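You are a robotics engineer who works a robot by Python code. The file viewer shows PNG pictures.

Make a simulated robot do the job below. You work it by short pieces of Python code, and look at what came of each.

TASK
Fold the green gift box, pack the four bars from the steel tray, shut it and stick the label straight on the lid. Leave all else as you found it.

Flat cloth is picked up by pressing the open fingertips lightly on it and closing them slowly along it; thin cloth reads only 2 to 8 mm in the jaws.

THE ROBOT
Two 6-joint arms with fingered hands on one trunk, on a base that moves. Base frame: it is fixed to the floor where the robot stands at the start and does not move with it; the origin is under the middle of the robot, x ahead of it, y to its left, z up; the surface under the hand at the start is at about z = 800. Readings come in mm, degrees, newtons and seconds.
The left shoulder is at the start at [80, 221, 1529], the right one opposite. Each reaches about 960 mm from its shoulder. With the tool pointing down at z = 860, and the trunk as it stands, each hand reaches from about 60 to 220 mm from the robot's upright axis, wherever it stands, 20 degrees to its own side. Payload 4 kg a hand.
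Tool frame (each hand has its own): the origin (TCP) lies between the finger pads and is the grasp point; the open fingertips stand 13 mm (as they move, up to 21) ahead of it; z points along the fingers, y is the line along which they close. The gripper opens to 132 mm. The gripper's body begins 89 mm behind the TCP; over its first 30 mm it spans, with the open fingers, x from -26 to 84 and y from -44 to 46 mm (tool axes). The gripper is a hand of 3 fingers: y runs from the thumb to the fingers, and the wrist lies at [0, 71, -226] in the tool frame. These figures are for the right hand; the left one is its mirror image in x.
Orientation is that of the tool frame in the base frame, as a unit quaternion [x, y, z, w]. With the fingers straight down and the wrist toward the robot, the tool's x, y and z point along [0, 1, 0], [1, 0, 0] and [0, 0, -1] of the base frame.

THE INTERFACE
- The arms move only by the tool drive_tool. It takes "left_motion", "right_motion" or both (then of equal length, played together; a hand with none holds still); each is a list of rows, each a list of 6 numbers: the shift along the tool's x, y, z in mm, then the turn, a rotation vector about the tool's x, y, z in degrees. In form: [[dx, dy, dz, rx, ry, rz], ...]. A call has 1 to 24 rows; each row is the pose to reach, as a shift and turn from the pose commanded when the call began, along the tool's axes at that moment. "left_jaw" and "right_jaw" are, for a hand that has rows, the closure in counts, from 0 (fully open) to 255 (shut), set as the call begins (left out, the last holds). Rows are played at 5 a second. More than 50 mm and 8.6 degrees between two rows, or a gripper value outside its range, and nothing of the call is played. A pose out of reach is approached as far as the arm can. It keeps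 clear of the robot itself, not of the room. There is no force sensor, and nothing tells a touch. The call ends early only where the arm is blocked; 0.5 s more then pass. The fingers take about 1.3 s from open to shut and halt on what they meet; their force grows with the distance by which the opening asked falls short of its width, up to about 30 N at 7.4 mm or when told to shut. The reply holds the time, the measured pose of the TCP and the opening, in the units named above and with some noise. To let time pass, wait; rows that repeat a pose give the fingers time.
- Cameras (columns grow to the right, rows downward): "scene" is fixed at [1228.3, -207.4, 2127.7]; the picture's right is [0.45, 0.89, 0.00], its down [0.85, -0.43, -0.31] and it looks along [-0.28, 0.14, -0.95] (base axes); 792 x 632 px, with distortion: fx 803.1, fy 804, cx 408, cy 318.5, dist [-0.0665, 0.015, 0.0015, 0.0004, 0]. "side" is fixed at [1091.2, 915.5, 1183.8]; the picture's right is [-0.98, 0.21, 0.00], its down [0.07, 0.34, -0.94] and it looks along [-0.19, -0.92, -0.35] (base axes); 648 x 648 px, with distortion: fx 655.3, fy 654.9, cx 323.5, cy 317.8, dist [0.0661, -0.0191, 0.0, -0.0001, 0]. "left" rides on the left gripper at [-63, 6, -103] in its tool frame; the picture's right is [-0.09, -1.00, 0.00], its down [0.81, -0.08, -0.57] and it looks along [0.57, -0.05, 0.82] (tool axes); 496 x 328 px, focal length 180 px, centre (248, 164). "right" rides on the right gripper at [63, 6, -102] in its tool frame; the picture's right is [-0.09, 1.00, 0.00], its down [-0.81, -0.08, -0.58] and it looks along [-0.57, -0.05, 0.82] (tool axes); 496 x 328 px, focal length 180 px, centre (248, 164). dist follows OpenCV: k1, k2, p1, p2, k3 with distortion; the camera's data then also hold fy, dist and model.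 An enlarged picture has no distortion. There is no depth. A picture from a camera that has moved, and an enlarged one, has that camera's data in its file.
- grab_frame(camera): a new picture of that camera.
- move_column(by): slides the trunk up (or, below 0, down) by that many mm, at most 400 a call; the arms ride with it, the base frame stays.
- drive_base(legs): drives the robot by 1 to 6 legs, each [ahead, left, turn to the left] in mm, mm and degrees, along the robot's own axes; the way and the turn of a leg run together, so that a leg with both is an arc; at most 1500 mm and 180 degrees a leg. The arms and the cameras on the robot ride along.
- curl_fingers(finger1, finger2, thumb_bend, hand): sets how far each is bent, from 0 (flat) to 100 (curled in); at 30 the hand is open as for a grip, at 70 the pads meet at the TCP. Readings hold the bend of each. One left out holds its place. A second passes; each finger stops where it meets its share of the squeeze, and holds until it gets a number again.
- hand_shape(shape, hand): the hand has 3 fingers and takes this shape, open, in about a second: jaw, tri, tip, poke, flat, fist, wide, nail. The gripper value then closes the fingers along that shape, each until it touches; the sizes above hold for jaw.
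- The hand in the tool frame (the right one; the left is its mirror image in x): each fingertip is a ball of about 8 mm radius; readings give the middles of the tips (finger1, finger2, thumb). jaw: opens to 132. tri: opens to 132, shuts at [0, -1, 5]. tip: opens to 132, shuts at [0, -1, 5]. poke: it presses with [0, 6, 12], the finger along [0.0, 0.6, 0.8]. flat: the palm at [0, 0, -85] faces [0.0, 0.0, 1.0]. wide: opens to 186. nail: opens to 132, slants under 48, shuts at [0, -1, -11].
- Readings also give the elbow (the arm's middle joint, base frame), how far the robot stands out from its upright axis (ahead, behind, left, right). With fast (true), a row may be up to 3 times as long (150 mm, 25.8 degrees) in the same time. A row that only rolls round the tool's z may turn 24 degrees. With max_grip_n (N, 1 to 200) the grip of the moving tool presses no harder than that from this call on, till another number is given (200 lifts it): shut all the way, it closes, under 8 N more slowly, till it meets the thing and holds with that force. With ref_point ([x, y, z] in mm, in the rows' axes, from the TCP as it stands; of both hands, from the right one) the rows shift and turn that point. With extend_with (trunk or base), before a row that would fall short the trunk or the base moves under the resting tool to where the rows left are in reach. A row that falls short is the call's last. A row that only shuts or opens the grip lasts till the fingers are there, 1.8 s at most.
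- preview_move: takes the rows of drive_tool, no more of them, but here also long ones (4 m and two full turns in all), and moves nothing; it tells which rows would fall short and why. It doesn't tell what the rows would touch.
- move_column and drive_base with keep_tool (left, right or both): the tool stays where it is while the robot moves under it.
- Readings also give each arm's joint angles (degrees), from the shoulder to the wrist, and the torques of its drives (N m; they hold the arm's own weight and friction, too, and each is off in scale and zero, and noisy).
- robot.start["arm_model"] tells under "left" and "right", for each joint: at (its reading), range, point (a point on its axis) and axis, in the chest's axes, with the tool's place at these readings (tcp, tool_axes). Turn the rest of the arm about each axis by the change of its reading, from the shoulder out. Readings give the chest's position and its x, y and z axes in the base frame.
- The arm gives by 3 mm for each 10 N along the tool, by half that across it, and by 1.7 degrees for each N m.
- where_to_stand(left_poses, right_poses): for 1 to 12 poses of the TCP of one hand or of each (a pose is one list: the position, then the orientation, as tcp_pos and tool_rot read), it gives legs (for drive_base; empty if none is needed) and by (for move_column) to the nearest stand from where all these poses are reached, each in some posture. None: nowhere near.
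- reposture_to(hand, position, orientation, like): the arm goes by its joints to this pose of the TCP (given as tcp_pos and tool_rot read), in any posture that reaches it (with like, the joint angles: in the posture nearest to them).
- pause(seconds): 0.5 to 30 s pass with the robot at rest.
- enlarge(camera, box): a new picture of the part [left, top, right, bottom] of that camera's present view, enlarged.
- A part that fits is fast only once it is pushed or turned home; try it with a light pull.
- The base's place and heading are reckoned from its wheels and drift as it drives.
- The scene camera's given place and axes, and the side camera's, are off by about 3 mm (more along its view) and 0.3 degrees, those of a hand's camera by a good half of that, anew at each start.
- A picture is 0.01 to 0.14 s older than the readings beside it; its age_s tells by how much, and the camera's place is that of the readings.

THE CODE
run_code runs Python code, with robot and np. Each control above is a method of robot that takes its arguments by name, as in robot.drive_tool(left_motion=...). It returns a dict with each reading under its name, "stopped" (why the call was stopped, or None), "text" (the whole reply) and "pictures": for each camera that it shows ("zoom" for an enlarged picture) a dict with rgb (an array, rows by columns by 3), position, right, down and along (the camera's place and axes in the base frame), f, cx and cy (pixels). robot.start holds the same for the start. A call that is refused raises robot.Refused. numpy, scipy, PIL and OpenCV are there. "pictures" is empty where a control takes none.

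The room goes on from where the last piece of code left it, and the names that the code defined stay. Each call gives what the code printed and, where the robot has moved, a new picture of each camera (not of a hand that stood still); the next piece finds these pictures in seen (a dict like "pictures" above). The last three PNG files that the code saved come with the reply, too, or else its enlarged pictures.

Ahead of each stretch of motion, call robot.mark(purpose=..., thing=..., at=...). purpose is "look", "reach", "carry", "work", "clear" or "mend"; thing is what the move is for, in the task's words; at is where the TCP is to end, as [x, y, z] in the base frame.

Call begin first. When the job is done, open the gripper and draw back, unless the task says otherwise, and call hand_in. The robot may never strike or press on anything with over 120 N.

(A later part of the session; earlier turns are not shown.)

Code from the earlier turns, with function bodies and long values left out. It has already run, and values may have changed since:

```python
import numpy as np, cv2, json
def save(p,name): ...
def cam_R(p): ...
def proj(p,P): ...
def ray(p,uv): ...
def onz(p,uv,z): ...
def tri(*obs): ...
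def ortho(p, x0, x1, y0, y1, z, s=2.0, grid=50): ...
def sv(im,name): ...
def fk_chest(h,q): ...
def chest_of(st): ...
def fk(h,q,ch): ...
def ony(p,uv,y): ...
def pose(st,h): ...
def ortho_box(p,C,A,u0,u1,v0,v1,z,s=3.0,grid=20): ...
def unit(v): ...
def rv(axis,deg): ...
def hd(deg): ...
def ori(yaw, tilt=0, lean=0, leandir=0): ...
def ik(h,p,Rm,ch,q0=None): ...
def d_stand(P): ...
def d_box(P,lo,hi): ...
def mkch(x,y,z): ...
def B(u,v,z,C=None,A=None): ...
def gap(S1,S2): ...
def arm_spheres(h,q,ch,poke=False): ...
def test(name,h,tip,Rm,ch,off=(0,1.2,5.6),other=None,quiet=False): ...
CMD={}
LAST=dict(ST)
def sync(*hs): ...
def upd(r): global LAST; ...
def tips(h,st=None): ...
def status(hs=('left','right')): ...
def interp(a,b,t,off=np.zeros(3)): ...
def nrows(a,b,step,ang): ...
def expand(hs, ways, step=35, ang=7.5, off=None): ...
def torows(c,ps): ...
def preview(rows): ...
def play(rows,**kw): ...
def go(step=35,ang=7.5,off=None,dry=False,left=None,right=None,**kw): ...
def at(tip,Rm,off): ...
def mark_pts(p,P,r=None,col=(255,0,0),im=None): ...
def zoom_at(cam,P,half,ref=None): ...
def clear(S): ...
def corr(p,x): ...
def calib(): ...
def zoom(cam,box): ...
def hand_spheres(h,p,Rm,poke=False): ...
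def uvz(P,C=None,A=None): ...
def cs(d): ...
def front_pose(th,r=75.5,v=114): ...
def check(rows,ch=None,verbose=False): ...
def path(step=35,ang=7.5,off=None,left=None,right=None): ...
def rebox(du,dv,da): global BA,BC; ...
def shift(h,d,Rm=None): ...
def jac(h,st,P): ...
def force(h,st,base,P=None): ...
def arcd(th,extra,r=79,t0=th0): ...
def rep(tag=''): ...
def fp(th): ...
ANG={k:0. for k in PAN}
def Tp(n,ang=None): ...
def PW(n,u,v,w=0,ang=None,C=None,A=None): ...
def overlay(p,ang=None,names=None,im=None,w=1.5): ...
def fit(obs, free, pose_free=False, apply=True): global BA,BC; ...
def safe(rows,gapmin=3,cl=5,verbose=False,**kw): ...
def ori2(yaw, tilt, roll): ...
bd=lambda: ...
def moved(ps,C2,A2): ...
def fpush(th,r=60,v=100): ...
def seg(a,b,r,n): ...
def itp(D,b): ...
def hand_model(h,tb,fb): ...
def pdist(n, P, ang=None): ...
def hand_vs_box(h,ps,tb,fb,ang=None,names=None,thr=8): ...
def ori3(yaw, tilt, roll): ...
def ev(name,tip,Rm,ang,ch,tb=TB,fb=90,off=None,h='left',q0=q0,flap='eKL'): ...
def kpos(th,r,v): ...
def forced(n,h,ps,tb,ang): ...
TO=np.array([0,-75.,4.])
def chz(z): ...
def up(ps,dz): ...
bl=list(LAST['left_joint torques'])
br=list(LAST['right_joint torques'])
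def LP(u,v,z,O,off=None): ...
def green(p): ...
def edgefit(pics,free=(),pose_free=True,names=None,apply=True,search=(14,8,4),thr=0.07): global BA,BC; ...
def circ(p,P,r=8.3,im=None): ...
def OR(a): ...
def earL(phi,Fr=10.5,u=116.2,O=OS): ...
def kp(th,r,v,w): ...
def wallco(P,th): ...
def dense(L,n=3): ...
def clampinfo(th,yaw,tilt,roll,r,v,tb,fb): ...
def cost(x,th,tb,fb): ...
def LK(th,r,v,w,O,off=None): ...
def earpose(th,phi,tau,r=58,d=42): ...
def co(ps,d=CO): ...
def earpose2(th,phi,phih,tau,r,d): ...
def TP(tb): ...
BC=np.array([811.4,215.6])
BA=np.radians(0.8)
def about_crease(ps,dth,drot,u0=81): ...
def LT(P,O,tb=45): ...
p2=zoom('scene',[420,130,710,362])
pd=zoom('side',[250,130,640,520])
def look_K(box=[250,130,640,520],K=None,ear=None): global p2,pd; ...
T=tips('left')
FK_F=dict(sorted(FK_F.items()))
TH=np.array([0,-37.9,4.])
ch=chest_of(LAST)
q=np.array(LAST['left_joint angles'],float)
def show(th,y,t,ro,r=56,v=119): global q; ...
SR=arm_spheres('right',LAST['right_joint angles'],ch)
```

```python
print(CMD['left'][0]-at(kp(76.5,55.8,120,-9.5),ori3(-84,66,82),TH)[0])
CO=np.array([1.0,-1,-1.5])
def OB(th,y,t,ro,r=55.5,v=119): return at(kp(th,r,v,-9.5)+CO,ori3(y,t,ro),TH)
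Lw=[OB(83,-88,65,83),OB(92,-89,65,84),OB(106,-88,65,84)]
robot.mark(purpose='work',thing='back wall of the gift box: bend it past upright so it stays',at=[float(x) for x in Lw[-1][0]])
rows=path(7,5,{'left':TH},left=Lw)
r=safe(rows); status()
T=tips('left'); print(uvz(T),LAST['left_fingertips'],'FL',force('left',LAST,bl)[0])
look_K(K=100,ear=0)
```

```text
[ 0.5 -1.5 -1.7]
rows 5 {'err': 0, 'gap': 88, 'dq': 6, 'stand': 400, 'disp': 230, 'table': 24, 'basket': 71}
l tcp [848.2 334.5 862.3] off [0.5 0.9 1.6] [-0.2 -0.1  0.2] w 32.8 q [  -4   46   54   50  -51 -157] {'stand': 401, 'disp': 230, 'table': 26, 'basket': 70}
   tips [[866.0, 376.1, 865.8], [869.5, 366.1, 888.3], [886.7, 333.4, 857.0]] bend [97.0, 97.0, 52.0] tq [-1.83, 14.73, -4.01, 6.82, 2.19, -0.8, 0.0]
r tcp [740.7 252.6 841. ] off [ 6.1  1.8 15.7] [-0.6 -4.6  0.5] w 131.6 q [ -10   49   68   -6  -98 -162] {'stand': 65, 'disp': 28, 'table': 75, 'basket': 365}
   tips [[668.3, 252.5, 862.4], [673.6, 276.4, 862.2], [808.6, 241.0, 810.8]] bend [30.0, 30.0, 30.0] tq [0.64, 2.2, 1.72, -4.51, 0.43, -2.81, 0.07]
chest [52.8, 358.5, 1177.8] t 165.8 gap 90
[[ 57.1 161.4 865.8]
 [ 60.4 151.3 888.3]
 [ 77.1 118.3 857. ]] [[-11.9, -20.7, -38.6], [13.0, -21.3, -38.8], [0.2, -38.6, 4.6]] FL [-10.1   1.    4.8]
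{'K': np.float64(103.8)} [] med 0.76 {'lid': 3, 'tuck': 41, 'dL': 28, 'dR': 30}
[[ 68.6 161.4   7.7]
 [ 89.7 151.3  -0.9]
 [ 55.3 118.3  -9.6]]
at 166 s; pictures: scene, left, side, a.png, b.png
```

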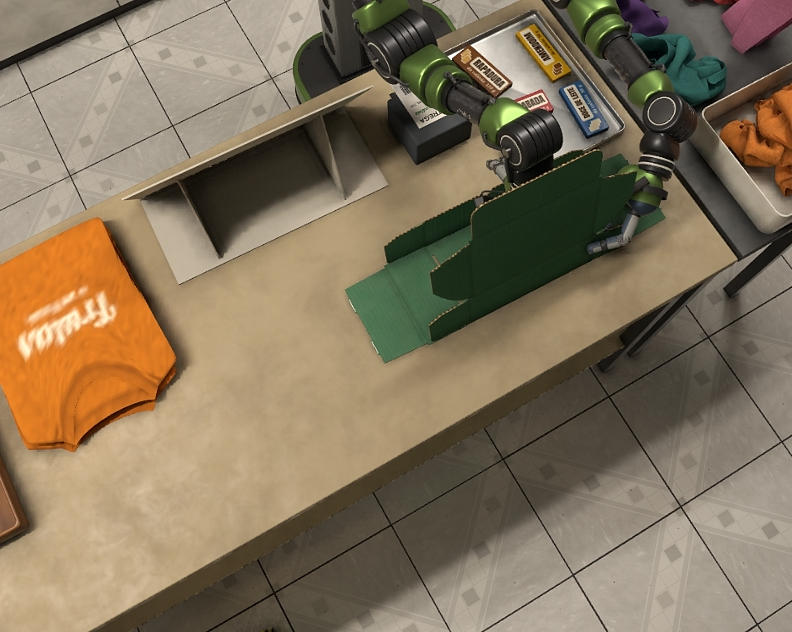

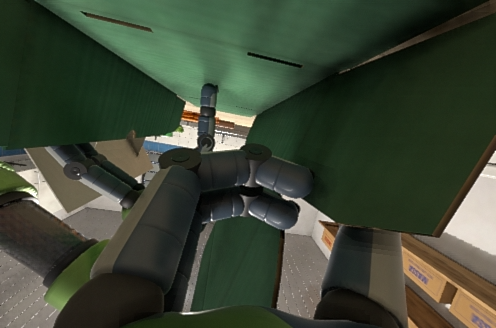

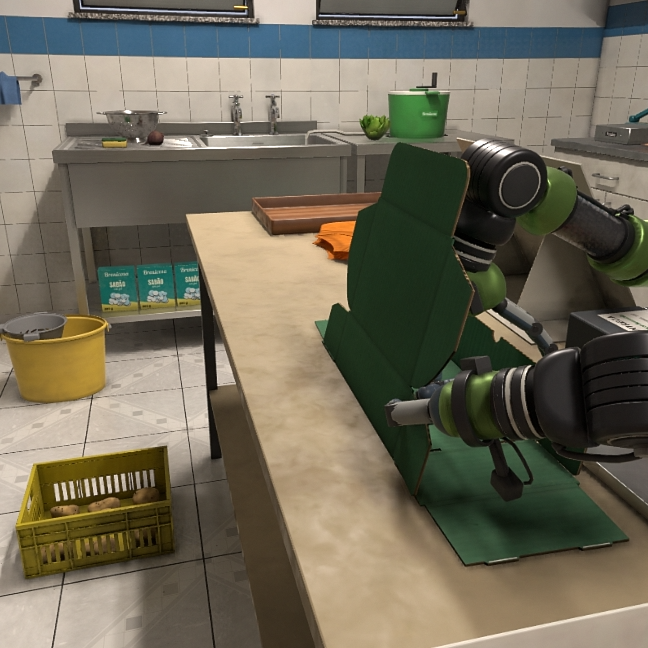

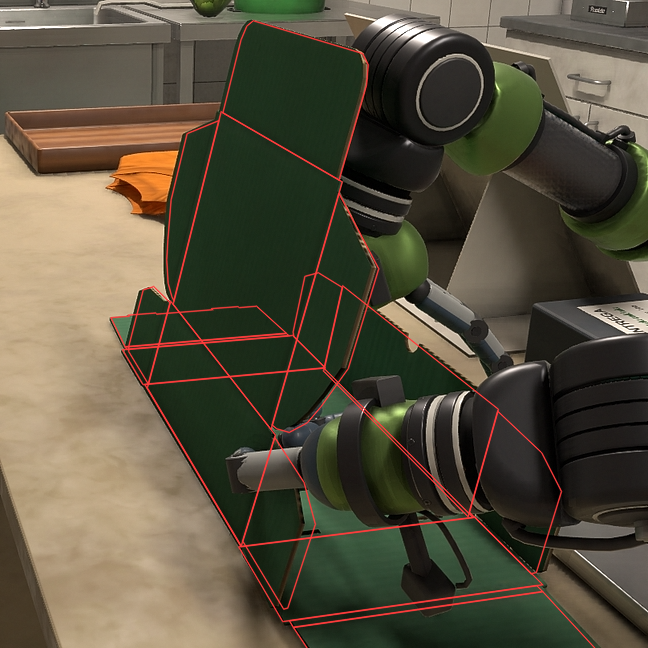

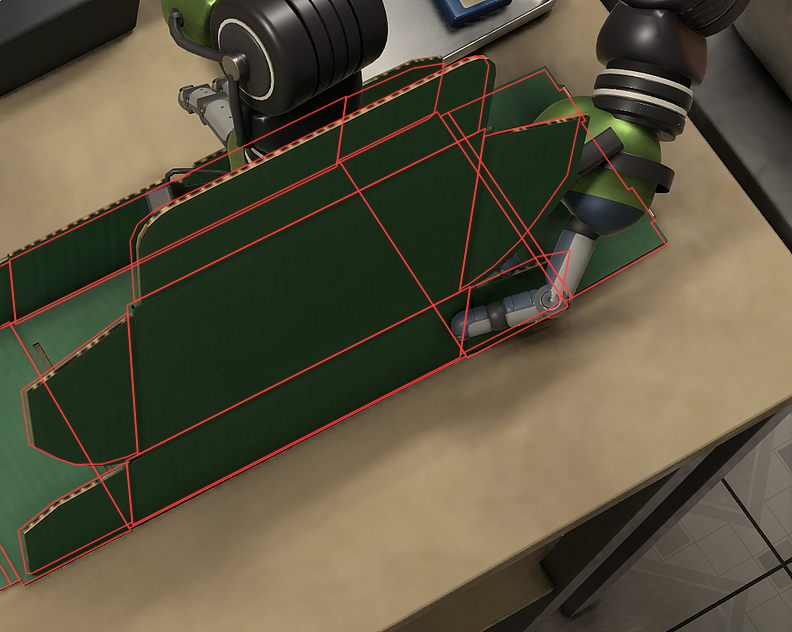

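```python
Lw=[OB(117,-85,65,84),OB(128,-82,65,84)]
robot.mark(purpose='work',thing='back wall of the gift box: bend it past upright so it stays',at=[float(x) for x in Lw[-1][0]])
rows=path(7,5,{'left':TH},left=Lw)
r=safe(rows); status()
T=tips('left'); print(uvz(T),LAST['left_fingertips'],'FL',force('left',LAST,bl)[0],'FR',force('right',LAST,br)[0])
p2=zoom('scene',[320,130,710,442]); pd=zoom('side',[250,130,640,520])
edgefit([p2],names=['oR','iR'],search=(10,6,4),apply=False)
ANG.update(K=122,lid=-15,tuck=-4,eKL=-8)
edgefit([pd,p2],free=['K','lid','tuck'],pose_free=False,names=['lid','tuck','dL','dR','eKR'],search=(30,15,8,4))
print(wallco(T,ANG['K'])); sv(overlay(pd),'a.png'); sv(overlay(p2),'b.png')
```

```text
rows 4 {'err': 0, 'gap': 83, 'dq': 3, 'stand': 380, 'disp': 204, 'table': 19, 'basket': 74}
l tcp [827.7 332.1 859.4] off [0.4 2.8 5. ] [-0.6 -0.7  0.4] w 34.6 q [  -6   38   68   41  -49 -146] {'stand': 382, 'disp': 205, 'table': 21, 'basket': 77}
   tips [[841.8, 376.7, 863.2], [846.7, 366.2, 884.1], [869.3, 336.7, 854.0]] bend [97.0, 98.0, 50.0] tq [-3.28, 10.69, -4.04, 5.07, 1.86, -1.79, -0.33]
r tcp [738.2 251.4 841.4] off [ 3.6  0.6 16.1] [-0.8 -4.3  0.4] w 131.6 q [ -10   49   68   -6  -98 -162] {'stand': 66, 'disp': 29, 'table': 76, 'basket': 365}
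   tips [[665.9, 251.5, 863.2], [671.2, 275.4, 862.9], [802.8, 240.7, 811.2]] bend [30.0, 30.0, 30.0] tq [-0.6, 3.12, 1.64, -4.11, 0.67, -1.08, 0.19]
chest [51.8, 358.5, 1177.9] t 167.3 gap 86
[[ 32.9 162.4 863.2]
 [ 37.7 151.9 884.1]
 [ 59.7 122.  854. ]] [[-11.8, -21.8, -39.8], [12.0, -22.9, -38.3], [-0.3, -42.0, 3.8]] FL [-14.2   0.6   0.7] FR [  0.6   1.2 -30.4]
{} [-5.3  1.1  1.9] med 0.23 {'oR': 13, 'iR': 40}
{'K': np.float64(113.6), 'lid': np.float64(-7.4), 'tuck': np.float64(3.5)} [] med 1.6 {'lid': 4, 'tuck': 66, 'dL': 29, 'dR': 42, 'eKR': 39}
[[ 76.3 162.4  19.1]
 [ 93.5 151.9   6.4]
 [ 57.1 122.   -1.7]]
at 167 s; pictures: scene, left, side, a.png, b.png
```

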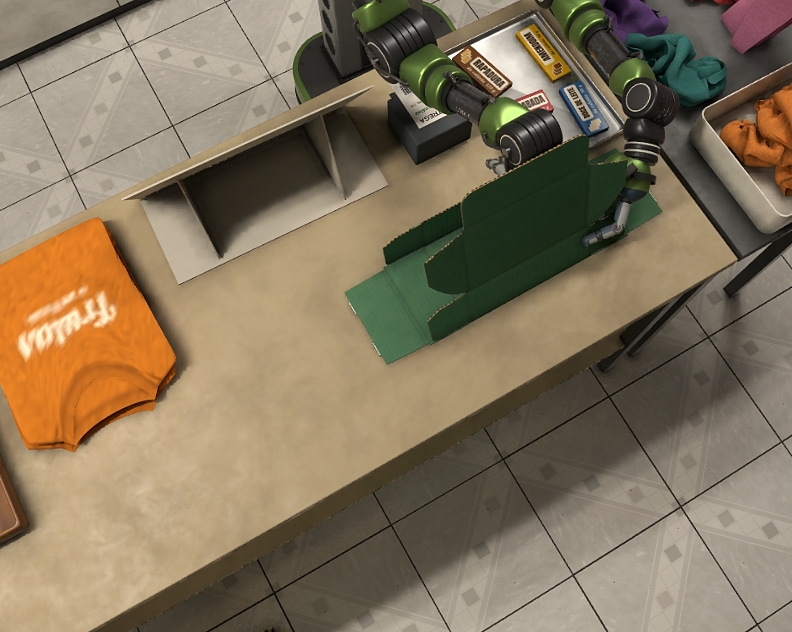

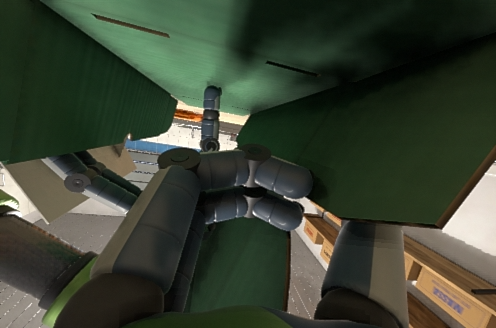

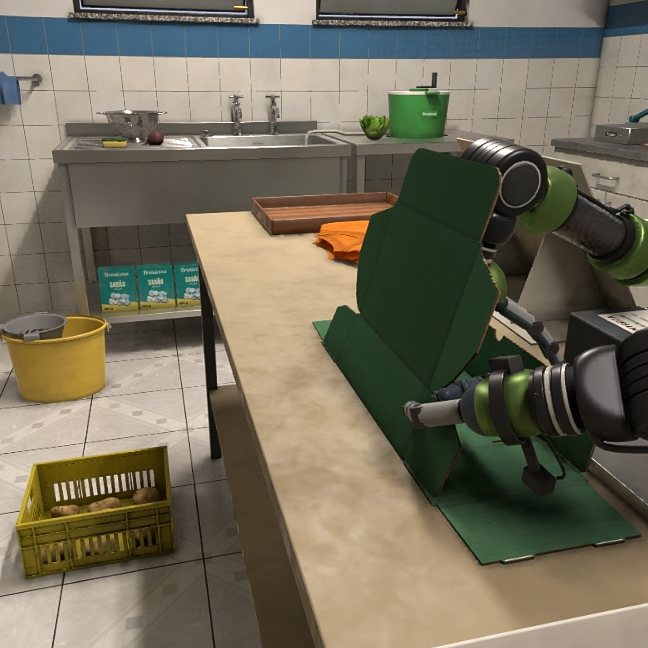

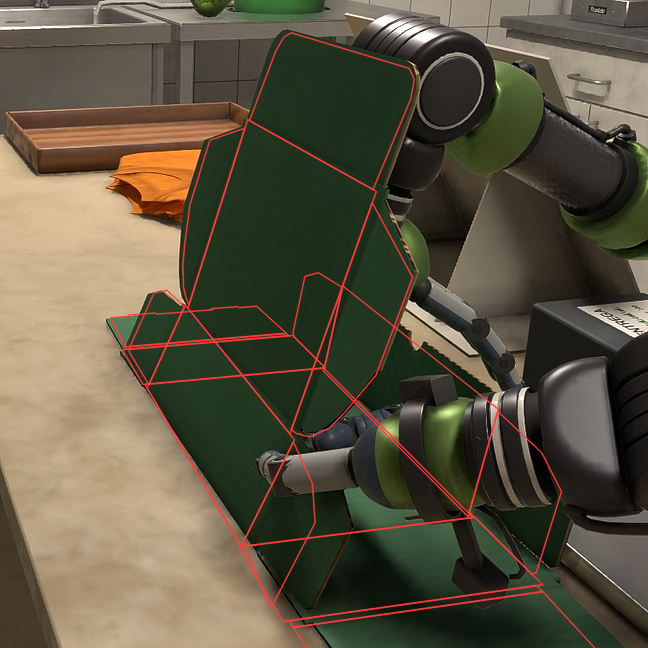

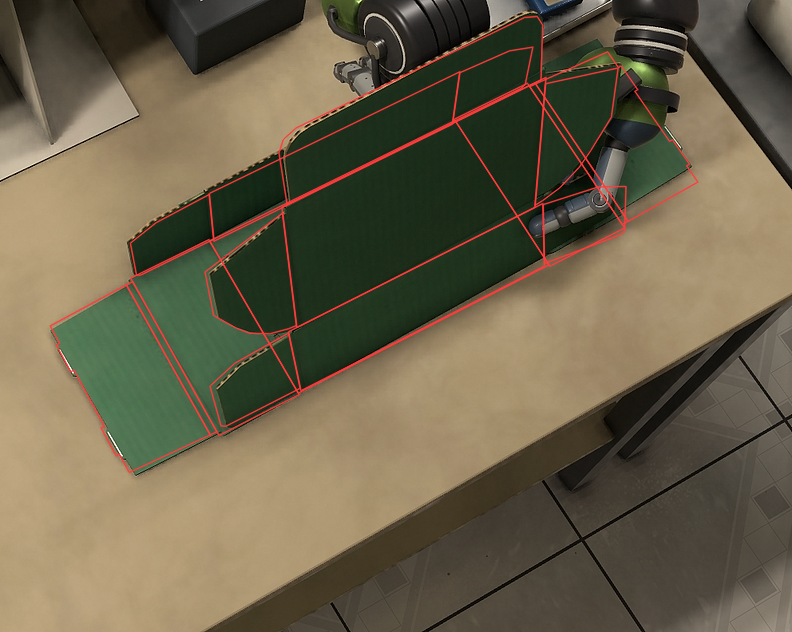

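```python
BC=BC+np.array([-5.3,1.1]); BA=BA+np.radians(1.9)
pd2=zoom('side',[290,280,648,600])
edgefit([p2,pd2],names=['oR','iR','iL','oL'],search=(10,6,4))
edgefit([pd,p2],free=['K','lid','tuck'],pose_free=False,names=['lid','tuck','dL','dR','eKR'],search=(20,10,6,4))
T=tips('left'); print(wallco(T,ANG['K']),'cmd',wallco(CMD['left'][0]+CMD['left'][1]@TH,ANG['K']),'R',uvz(tips('right')[2]))
sv(overlay(pd),'a.png'); sv(overlay(p2),'b.png'); print(B(-82,207,800),B(-76,290,800))
```

```text
{} [-0.1 -0.3  0.1] med 0.54 {'oR': 24, 'iR': 54, 'iL': 61, 'oL': 38}
box [806.4 214.5] 3.0720421411781964
{'K': np.float64(112.8), 'lid': np.float64(-6.5), 'tuck': np.float64(-0.3)} [] med 0.84 {'lid': 5, 'tuck': 89, 'dL': 16, 'dR': 49, 'eKR': 46}
[[ 71.7 160.1  10. ]
 [ 89.3 149.3  -2.1]
 [ 53.4 118.7  -9.8]] cmd [[ 50.6 114.8  -3.7]] R [ -2.2  26.4 811.2]
[713.4 416.8 800. ] [714.9 500.  800. ]
at 167 s; pictures: a.png, b.png
```

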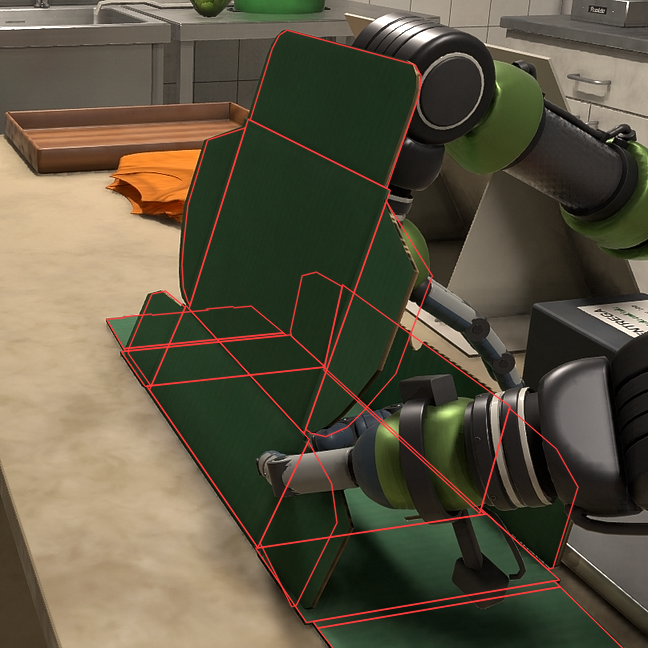

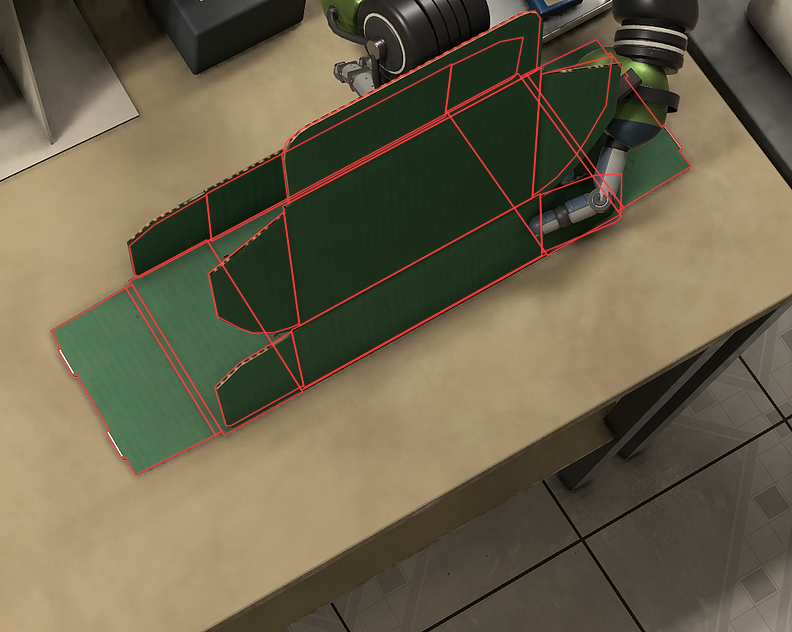

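```python
def OB2(th,y,t,ro,H,V,r=53.5,v=116): return at(kp(th,r,v,-9.8)+np.array([-0.4*H,0,-0.65*V-1.7]),ori3(y,t,ro),TH)
Lw=[OB2(114,-82,64,84,11,11),OB2(122,-80,62,84,12,14),OB2(131,-79,60,84,12,18)]
robot.mark(purpose='work',thing='back wall of the gift box: bend it past upright so it stays',at=[float(x) for x in Lw[-1][0]])
rows=path(6,5,{'left':TH},left=Lw,right=[shift('right',(0,0,-3))]*3)
r=safe(rows); status()
T=tips('left'); print(uvz(T),LAST['left_fingertips'],'FL',force('left',LAST,bl)[0],'FR',force('right',LAST,br)[0])
p2=zoom('scene',[320,130,710,442]); pd=zoom('side',[250,130,640,520]); pd2=zoom('side',[290,280,648,600])
edgefit([p2,pd2],names=['oR','iR','iL','oL'],search=(14,6,4))
ANG.update(K=129,lid=-24,tuck=-2,eKL=-8)
edgefit([pd,p2],free=['K','lid'],pose_free=False,names=['lid','tuck','dR','eKR'],search=(30,15,8,4))
print(wallco(T,ANG['K'])); sv(overlay(pd),'a.png'); sv(overlay(p2),'b.png')
```

```text
rows 5 {'err': 0, 'gap': 73, 'dq': 6, 'stand': 62, 'disp': 36, 'table': 7, 'basket': 80}
l tcp [815.9 330.2 850.2] off [ 4.6  2.8 10.4] [-2.  -2.   0.2] w 35.6 q [  -7   34   74   33  -49 -140] {'stand': 372, 'disp': 190, 'table': 5, 'basket': 89}
   tips [[827.6, 375.1, 856.8], [830.1, 364.6, 879.1], [859.5, 337.3, 845.8]] bend [97.0, 97.0, 49.0] tq [-5.97, 4.04, -4.25, 2.86, 1.06, -5.54, -0.66]
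r tcp [735.8 251.3 842.1] off [ 1.2  0.5 19.8] [-0.8 -4.7 -0.1] w 131.6 q [ -10   48   68   -7  -98 -162] {'stand': 65, 'disp': 26, 'table': 73, 'basket': 367}
   tips [[663.3, 252.1, 863.4], [668.9, 275.9, 863.1], [799.2, 240.4, 811.8]] bend [30.0, 30.0, 28.0] tq [-0.22, 0.89, 1.75, -5.87, 0.72, 1.91, 0.25]
chest [50.1, 357.1, 1176.1] t 168.9 gap 81
[[ 29.8 159.3 856.8]
 [ 31.8 148.6 879.1]
 [ 59.6 119.8 845.8]] [[-11.8, -21.8, -39.8], [12.9, -20.2, -40.6], [0.4, -44.2, 4.0]] FL [-31.    5.6  -4.4] FR [ 13.5   2.7 -40.4]
{} [-1.6 -0.7  0.9] med 0.54 {'oR': 23, 'iR': 57, 'iL': 55, 'oL': 38}
box [804.8 213.8] 3.9281673000695383
{'K': np.float64(121.6), 'lid': np.float64(-18.7)} [] med 0.8 {'lid': 6, 'tuck': 88, 'dR': 48, 'eKR': 44}
[[ 72.3 159.4  10.9]
 [ 90.3 148.7  -2.3]
 [ 47.6 119.5  -8.2]]
at 169 s; pictures: scene, left, side, a.png, b.png
```

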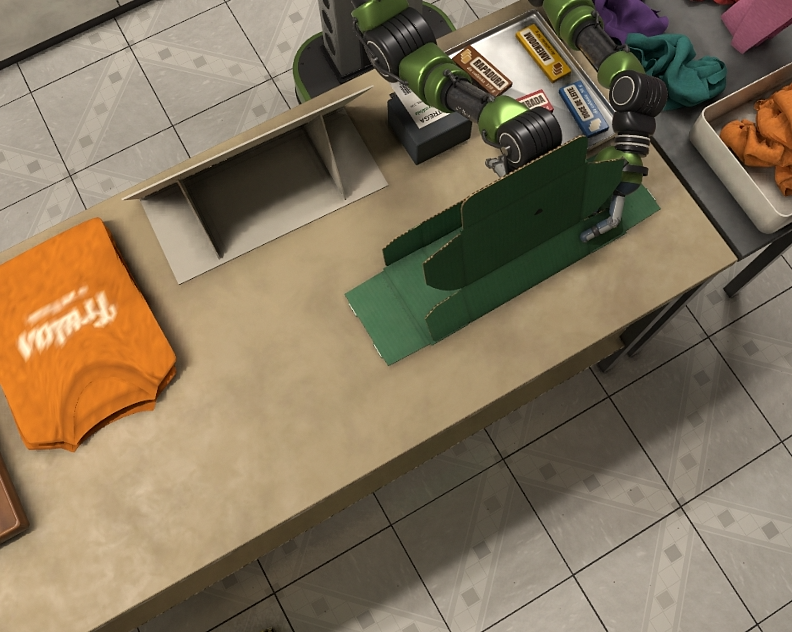

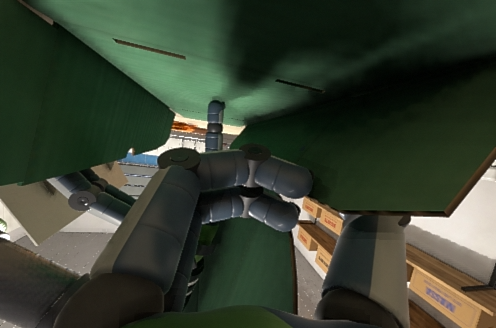

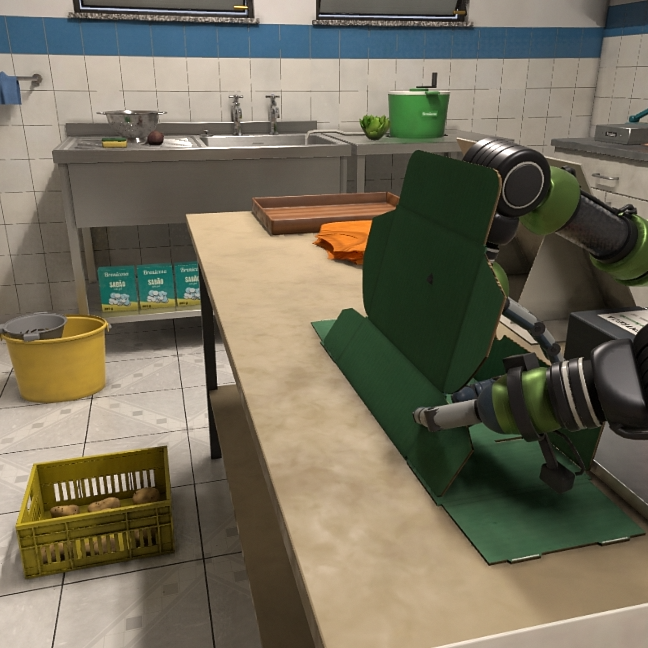

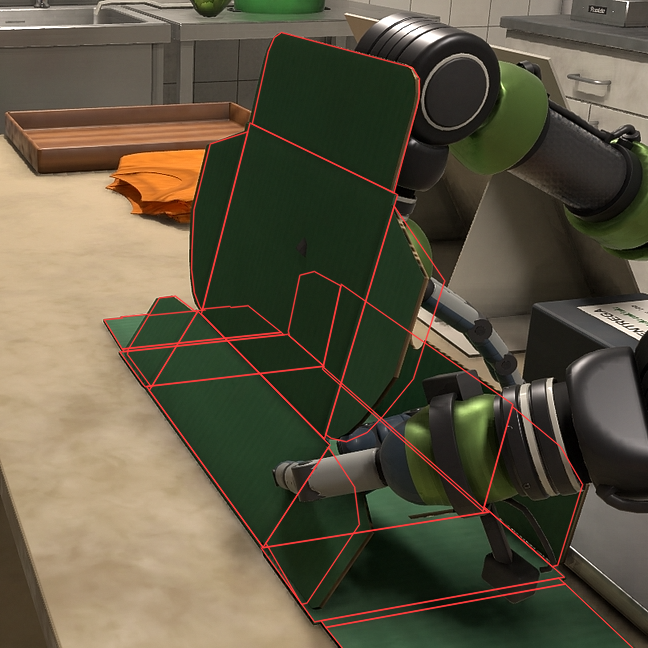

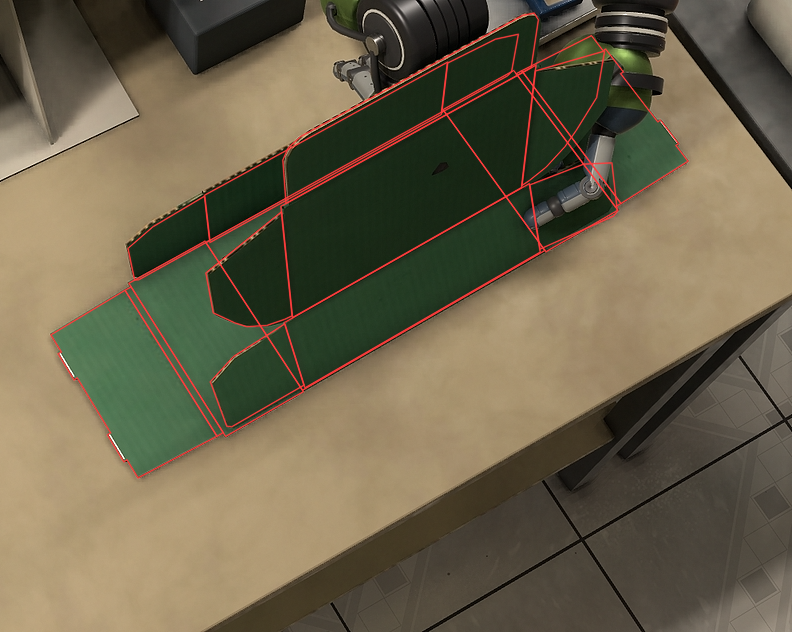

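```python
def OB3(th,y,t,ro,r,v=116,H=0,V=0,w=-9.8): return at(kp(th,r,v,w)+np.array([-0.4*H+1,0,-0.65*V-1.7]),ori3(y,t,ro),TH)
Lw=[OB3(112,-80,62,84,49,H=12,V=6),OB3(98,-81,64,83,50,H=8,V=1),OB3(84,-80,64,78,52,H=4),OB3(72,-76,64,70,57),OB3(64,-73,64,65,62,v=115)]
robot.mark(purpose='mend',thing='back wall of the gift box: ease it back to take a higher hold',at=[float(x) for x in Lw[-1][0]])
rows=path(9,6,{'left':TH},left=Lw)
r=safe(rows,cl=3); status()
T=tips('left'); print(uvz(T),LAST['left_fingertips'],'FL',force('left',LAST,bl)[0],'FR',force('right',LAST,br)[0])
p2=zoom('scene',[320,130,710,442]); pd=zoom('side',[170,130,600,560]); pd2=zoom('side',[290,280,648,600])
edgefit([p2,pd2],names=['oR','iR','iL','oL'],search=(14,6,4))
ANG.update(K=64,lid=-2,tuck=0,eKL=12)
edgefit([p2],free=['K','lid'],pose_free=False,names=['lid','tuck','dR','dL','eKR'],search=(30,15,8,4))
print(wallco(T,ANG['K'])); sv(overlay(pd),'a.png'); sv(overlay(p2),'b.png')
```

```text
rows 11 {'err': 0, 'gap': 67, 'dq': 7, 'stand': 372, 'disp': 191, 'table': 12, 'basket': 85}
l tcp [879.5 325.6 869.2] off [-3.3  2.4  2.3] [-0.2 -0.4  0.4] w 28.3 q [  -8   46   58   19  -52 -112] {'stand': 390, 'disp': 222, 'table': 40, 'basket': 126}
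   tips [[880.6, 370.7, 867.2], [893.5, 363.1, 886.5], [904.3, 336.0, 856.4]] bend [97.0, 96.0, 55.0] tq [-1.93, 16.1, -3.9, 6.29, 1.35, 1.18, 0.0]
r tcp [735.8 251.2 839.2] off [ 1.2  0.4 16.9] [-0.8 -4.7  0.2] w 130.6 q [ -10   48   68   -7  -98 -162] {'stand': 65, 'disp': 25, 'table': 72, 'basket': 366}
   tips [[663.3, 251.5, 860.5], [668.8, 275.4, 860.2], [811.6, 238.7, 810.9]] bend [30.0, 30.0, 30.0] tq [1.92, 3.88, 1.7, -4.38, 0.15, 0.65, 0.05]
chest [50.5, 356.6, 1176.0] t 171.7 gap 65
[[ 86.4 151.4 867.2]
 [ 98.7 142.9 886.5]
 [107.6 115.2 856.4]] [[-12.3, -21.8, -37.6], [12.0, -21.6, -35.9], [-0.3, -29.6, 3.3]] FL [ 1.8 -2.4  1. ] FR [  9.3  -0.4 -33.2]
{} [ 4.4 -0.6  0.5] med 0.67 {'oR': 32, 'iR': 66, 'iL': 53, 'oL': 37}
box [809.2 213.2] 4.467738665723685
{'K': np.float64(64.7), 'lid': np.float64(3.7)} [] med 1.06 {'lid': 3, 'dL': 9, 'eKR': 9}
[[ 61.  151.5  26. ]
 [ 83.6 142.9  23.1]
 [ 60.1 115.1   2.5]]
at 172 s; pictures: scene, left, side, a.png, b.png
```

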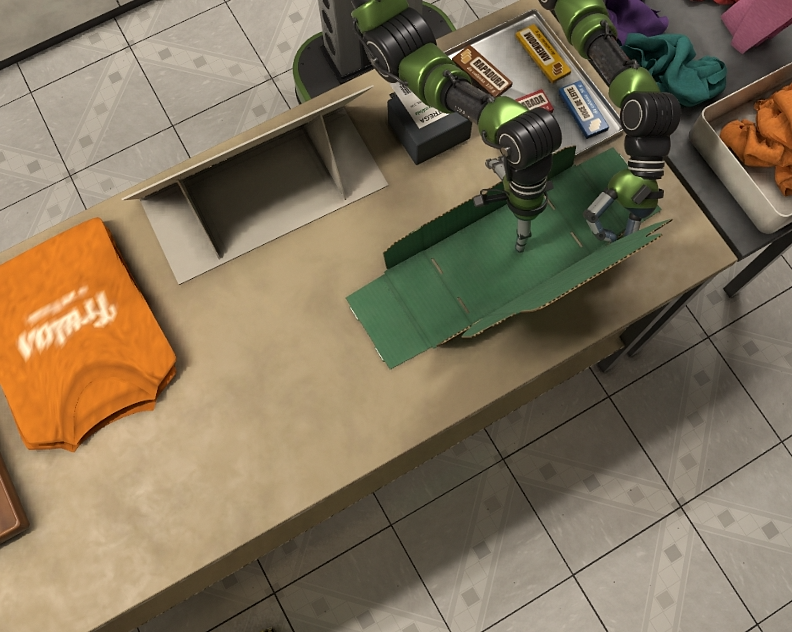

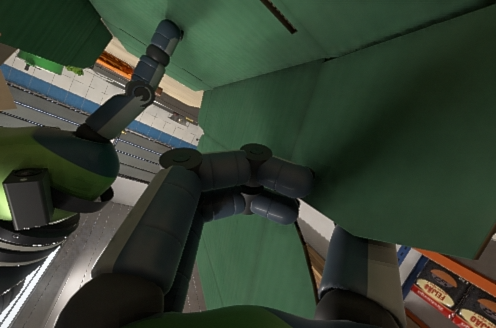

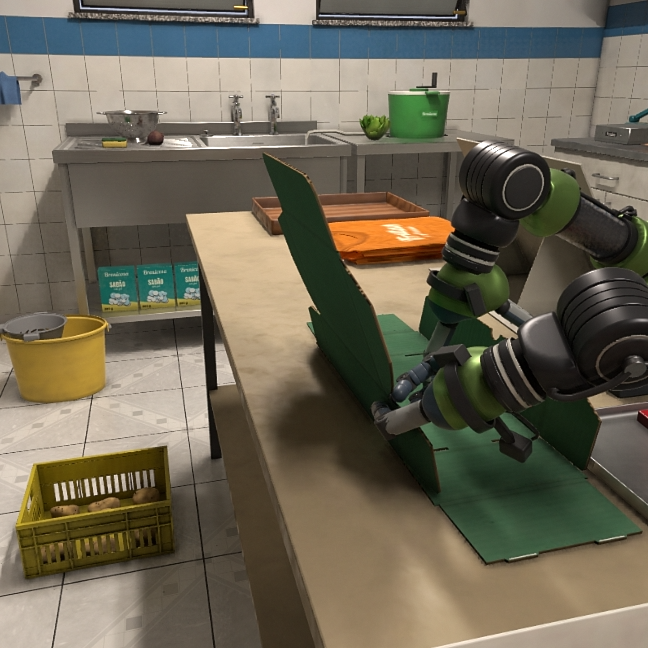

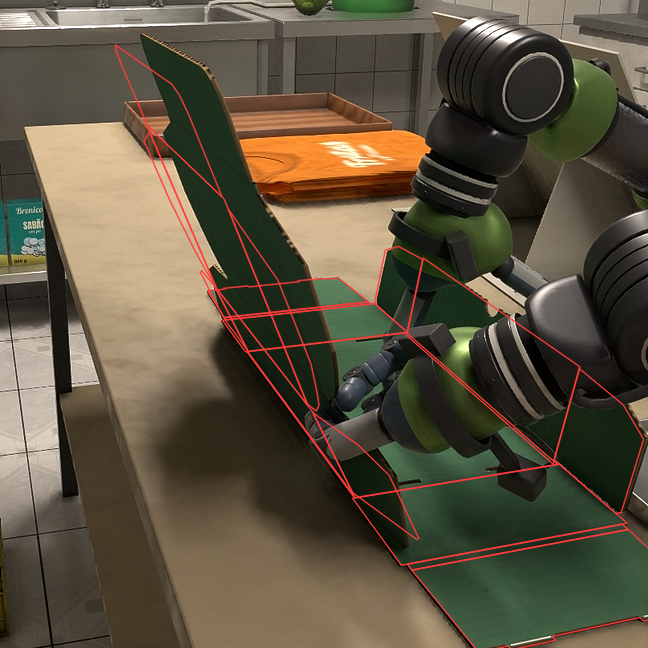

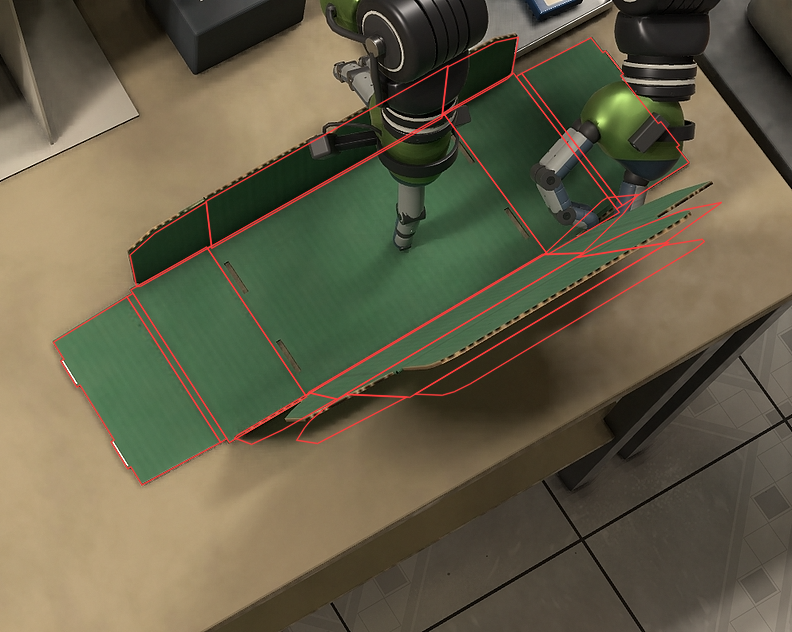

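```python
ANG.update(K=75,lid=-4,tuck=0,eKL=8)
edgefit([pd,p2],free=['K','lid'],pose_free=False,names=['lid','tuck','dR','eKR','K'],search=(14,8,4))
print(wallco(T,ANG['K']))
pa=zoom_at('side',B(100,140,850),70); sv(overlay(pa),'a.png'); sv(overlay(p2),'b.png'); sv(overlay(pd),'c.png')
```

```text
{'K': np.float64(78.1), 'lid': np.float64(-8.3)} [] med 0.43 {'lid': 21, 'tuck': 83, 'dR': 55, 'eKR': 20, 'K': 27}
[[ 65.3 151.5  11.2]
 [ 86.7 142.9   3.2]
 [ 59.  115.1 -11.4]]
at 172 s; pictures: a.png, b.png, c.png
```

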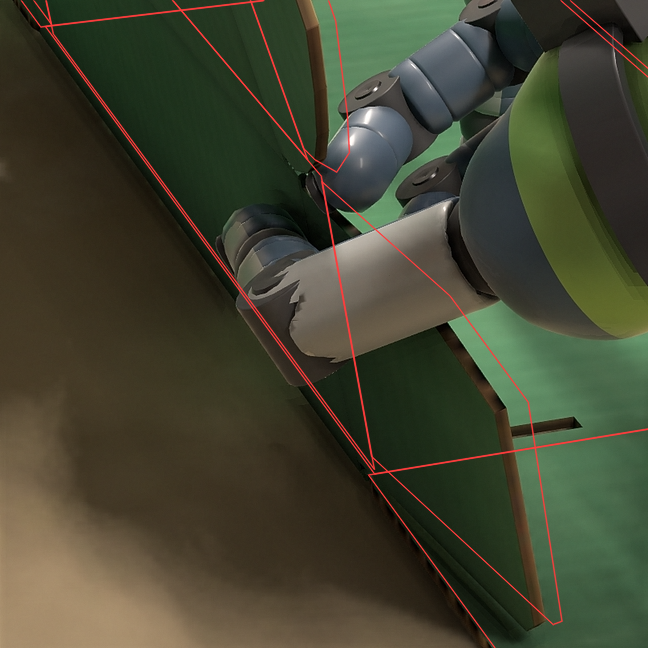

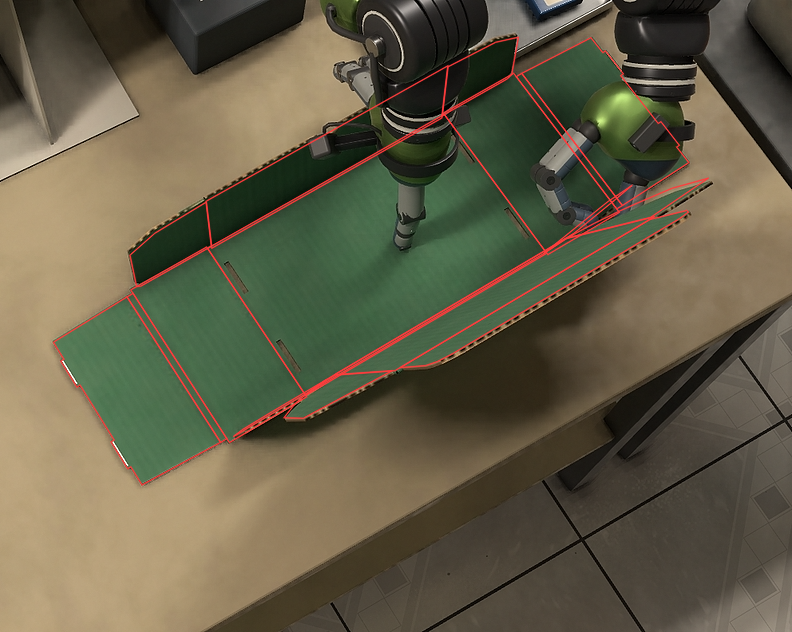

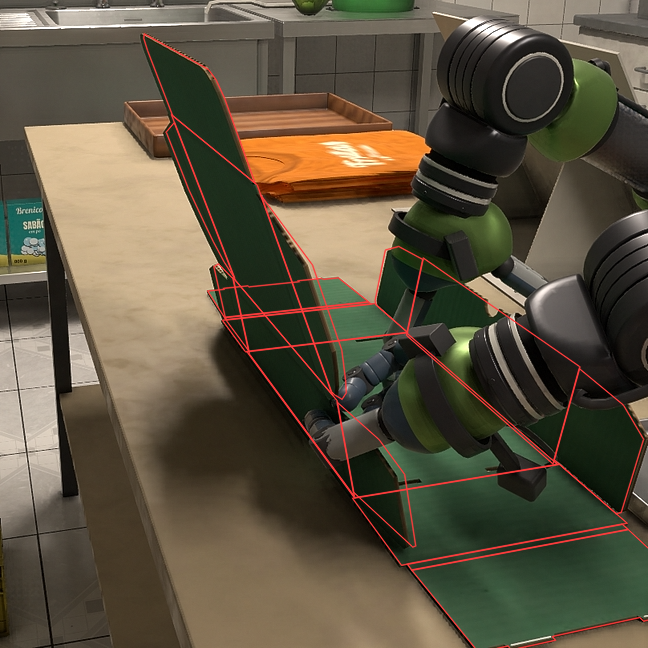

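```python
robot.mark(purpose='clear',thing='back wall of the gift box',at=[float(x) for x in LAST['left_tcp_pos']])
r=upd(robot.curl_fingers(thumb_bend=46,hand='left')); status(['left'])
T=tips('left')
p2=zoom('scene',[320,130,710,442]); pd=zoom('side',[170,130,600,560])
sv(overlay(pd),'a.png'); sv(overlay(p2),'b.png')
for K in (60,64,68,72,76): print(K,proj(p2,PW('tuck',392,-96,0,{**ANG,'K':K}))[0],proj(p2,PW('eKR',143,-202,0,{**ANG,'K':K}))[0])
```

```text
l tcp [880.  322.8 869.8] off [-2.8 -0.4  2.9] [-0.1 -0.4  0.2] w 40.0 q [  -8   46   58   19  -53 -113] {'stand': 388, 'disp': 221, 'table': 42, 'basket': 129}
   tips [[880.8, 369.1, 868.9], [894.1, 360.2, 887.1], [926.1, 343.9, 847.6]] bend [97.0, 96.0, 43.0] tq [-0.09, 14.0, -4.22, 5.29, 0.63, 0.82, -0.19]
chest [51.0, 356.0, 1177.2] t 173.3 gap 
60 [514.2 477. ] [254.8 450.8]
64 [502.7 451. ] [252.5 446.3]
68 [490.  424.2] [250.  441.8]
72 [476.3 396.8] [247.4 437.2]
76 [461.6 369.3] [244.8 432.7]
at 174 s; pictures: scene, right, left, side, a.png, b.png
```

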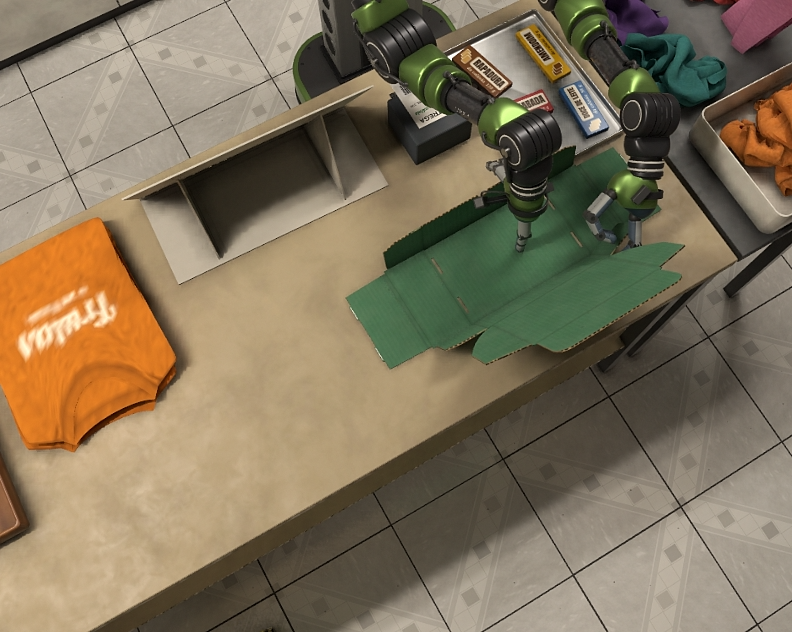

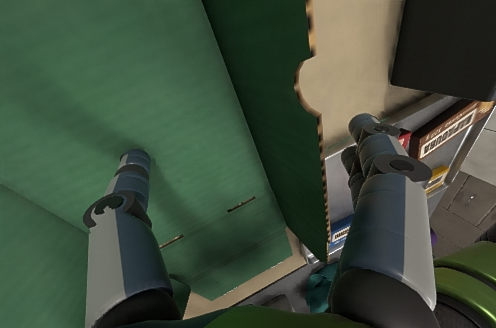

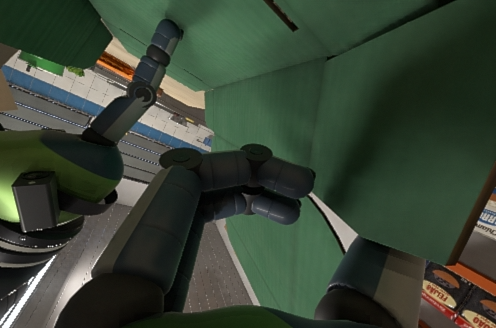

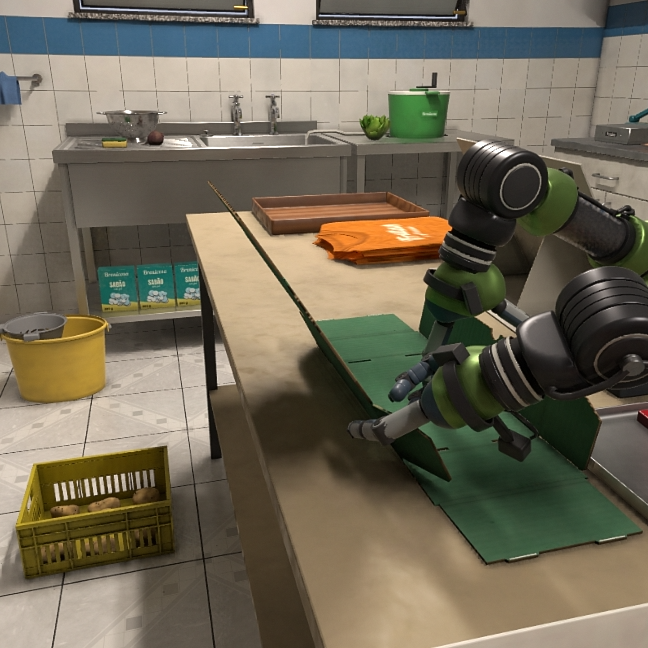

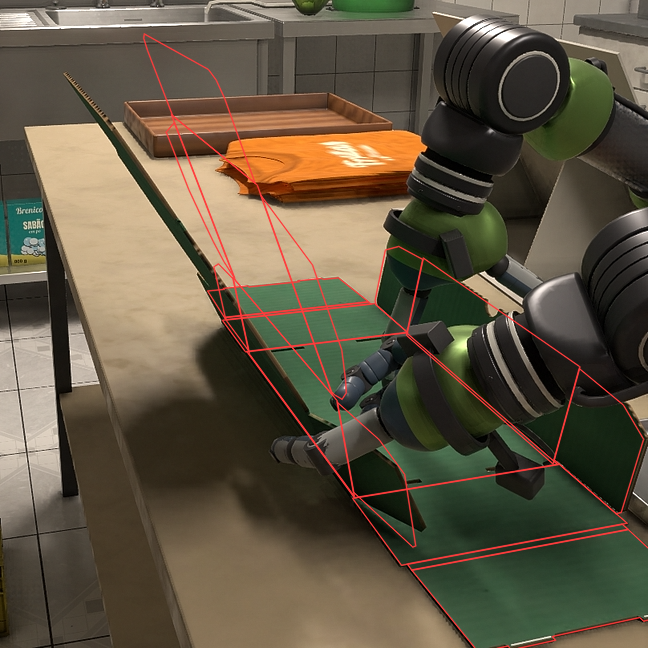

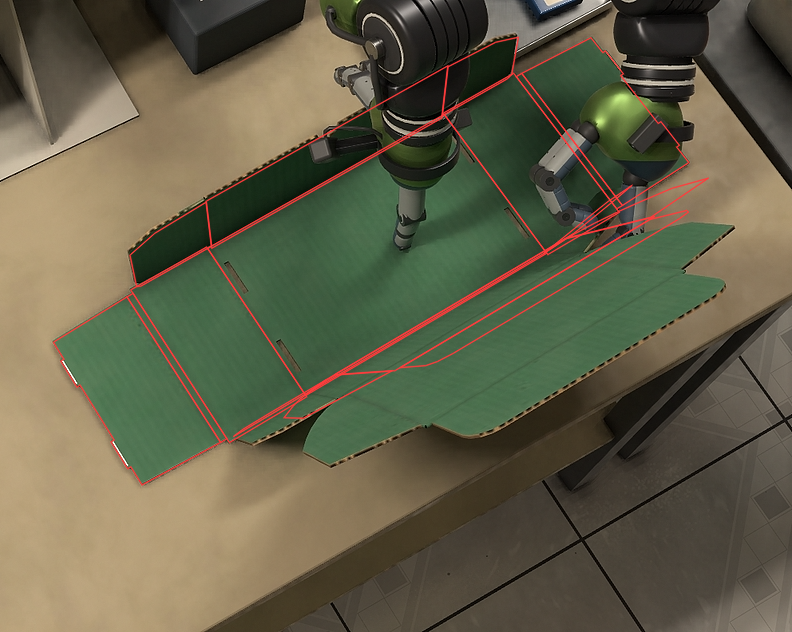

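```python
ANG.update(K=63,lid=-5,tuck=0,eKL=24)
edgefit([p2],free=['K','lid'],pose_free=False,names=['lid','tuck','dR','dL','eKR','K'],search=(14,8,4))
edgefit([pd,p2],free=['eKL'],pose_free=False,names=['eKL'],search=(14,8,4))
print(wallco(tips('left'),ANG['K'])); sv(overlay(pd),'a.png'); sv(overlay(p2),'b.png')
qR=np.array(LAST['right_joint angles'],float)
for z in (1240,1255,1270):
    for t in (9,3):
        ps=at(B(-22,55,811),ori(175,t),TO); qq,e=ik('right',*ps,chz(z),qR); S=arm_spheres('right',qq,chz(z)); print(z,t,e<.5,qq[[3,5,6]].round(),S[0][0].round(),clear(S),hand_vs_box('right',ps,30,30,thr=20))
```

```text
{'K': np.float64(65.9), 'lid': np.float64(-6.7)} [] med 0.73 {'lid': 4, 'tuck': 45, 'dR': 30, 'dL': 28, 'eKR': 18, 'K': 2}
{'eKL': np.float64(17.0)} [] med 0.64 {'eKL': 25}
[[ 63.  149.9  25.4]
 [ 84.8 139.9  21.3]
 [ 61.3 121.2 -22.7]]
1240 9 True [  82.  -86. -163.] [ 674.  276. 1061.] {'stand': 101, 'disp': 34, 'table': 35, 'basket': 342} {'thumb/table': 3, 'thumb/base': 0}
1240 3 True [  87.  -82. -162.] [ 649.  278. 1049.] {'stand': 106, 'disp': 33, 'table': 23, 'basket': 340} {'thumb/table': 3, 'thumb/base': 0, 'fing/table': 10}
1255 9 True [  81.  -84. -162.] [ 674.  276. 1061.] {'stand': 104, 'disp': 46, 'table': 35, 'basket': 342} {'thumb/table': 3, 'thumb/base': 0}
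1255 3 True [  86.  -80. -161.] [ 649.  278. 1049.] {'stand': 108, 'disp': 44, 'table': 23, 'basket': 340} {'thumb/table': 3, 'thumb/base': 0, 'fing/table': 10}
1270 9 True [  80.  -82. -162.] [ 674.  276. 1061.] {'stand': 106, 'disp': 58, 'table': 35, 'basket': 342} {'thumb/table': 3, 'thumb/base': 0}
1270 3 True [  85.  -77. -161.] [ 649.  278. 1049.] {'stand': 111, 'disp': 56, 'table': 23, 'basket': 340} {'thumb/table': 3, 'thumb/base': 0, 'fing/table': 10}
at 174 s; pictures: a.png, b.png
```

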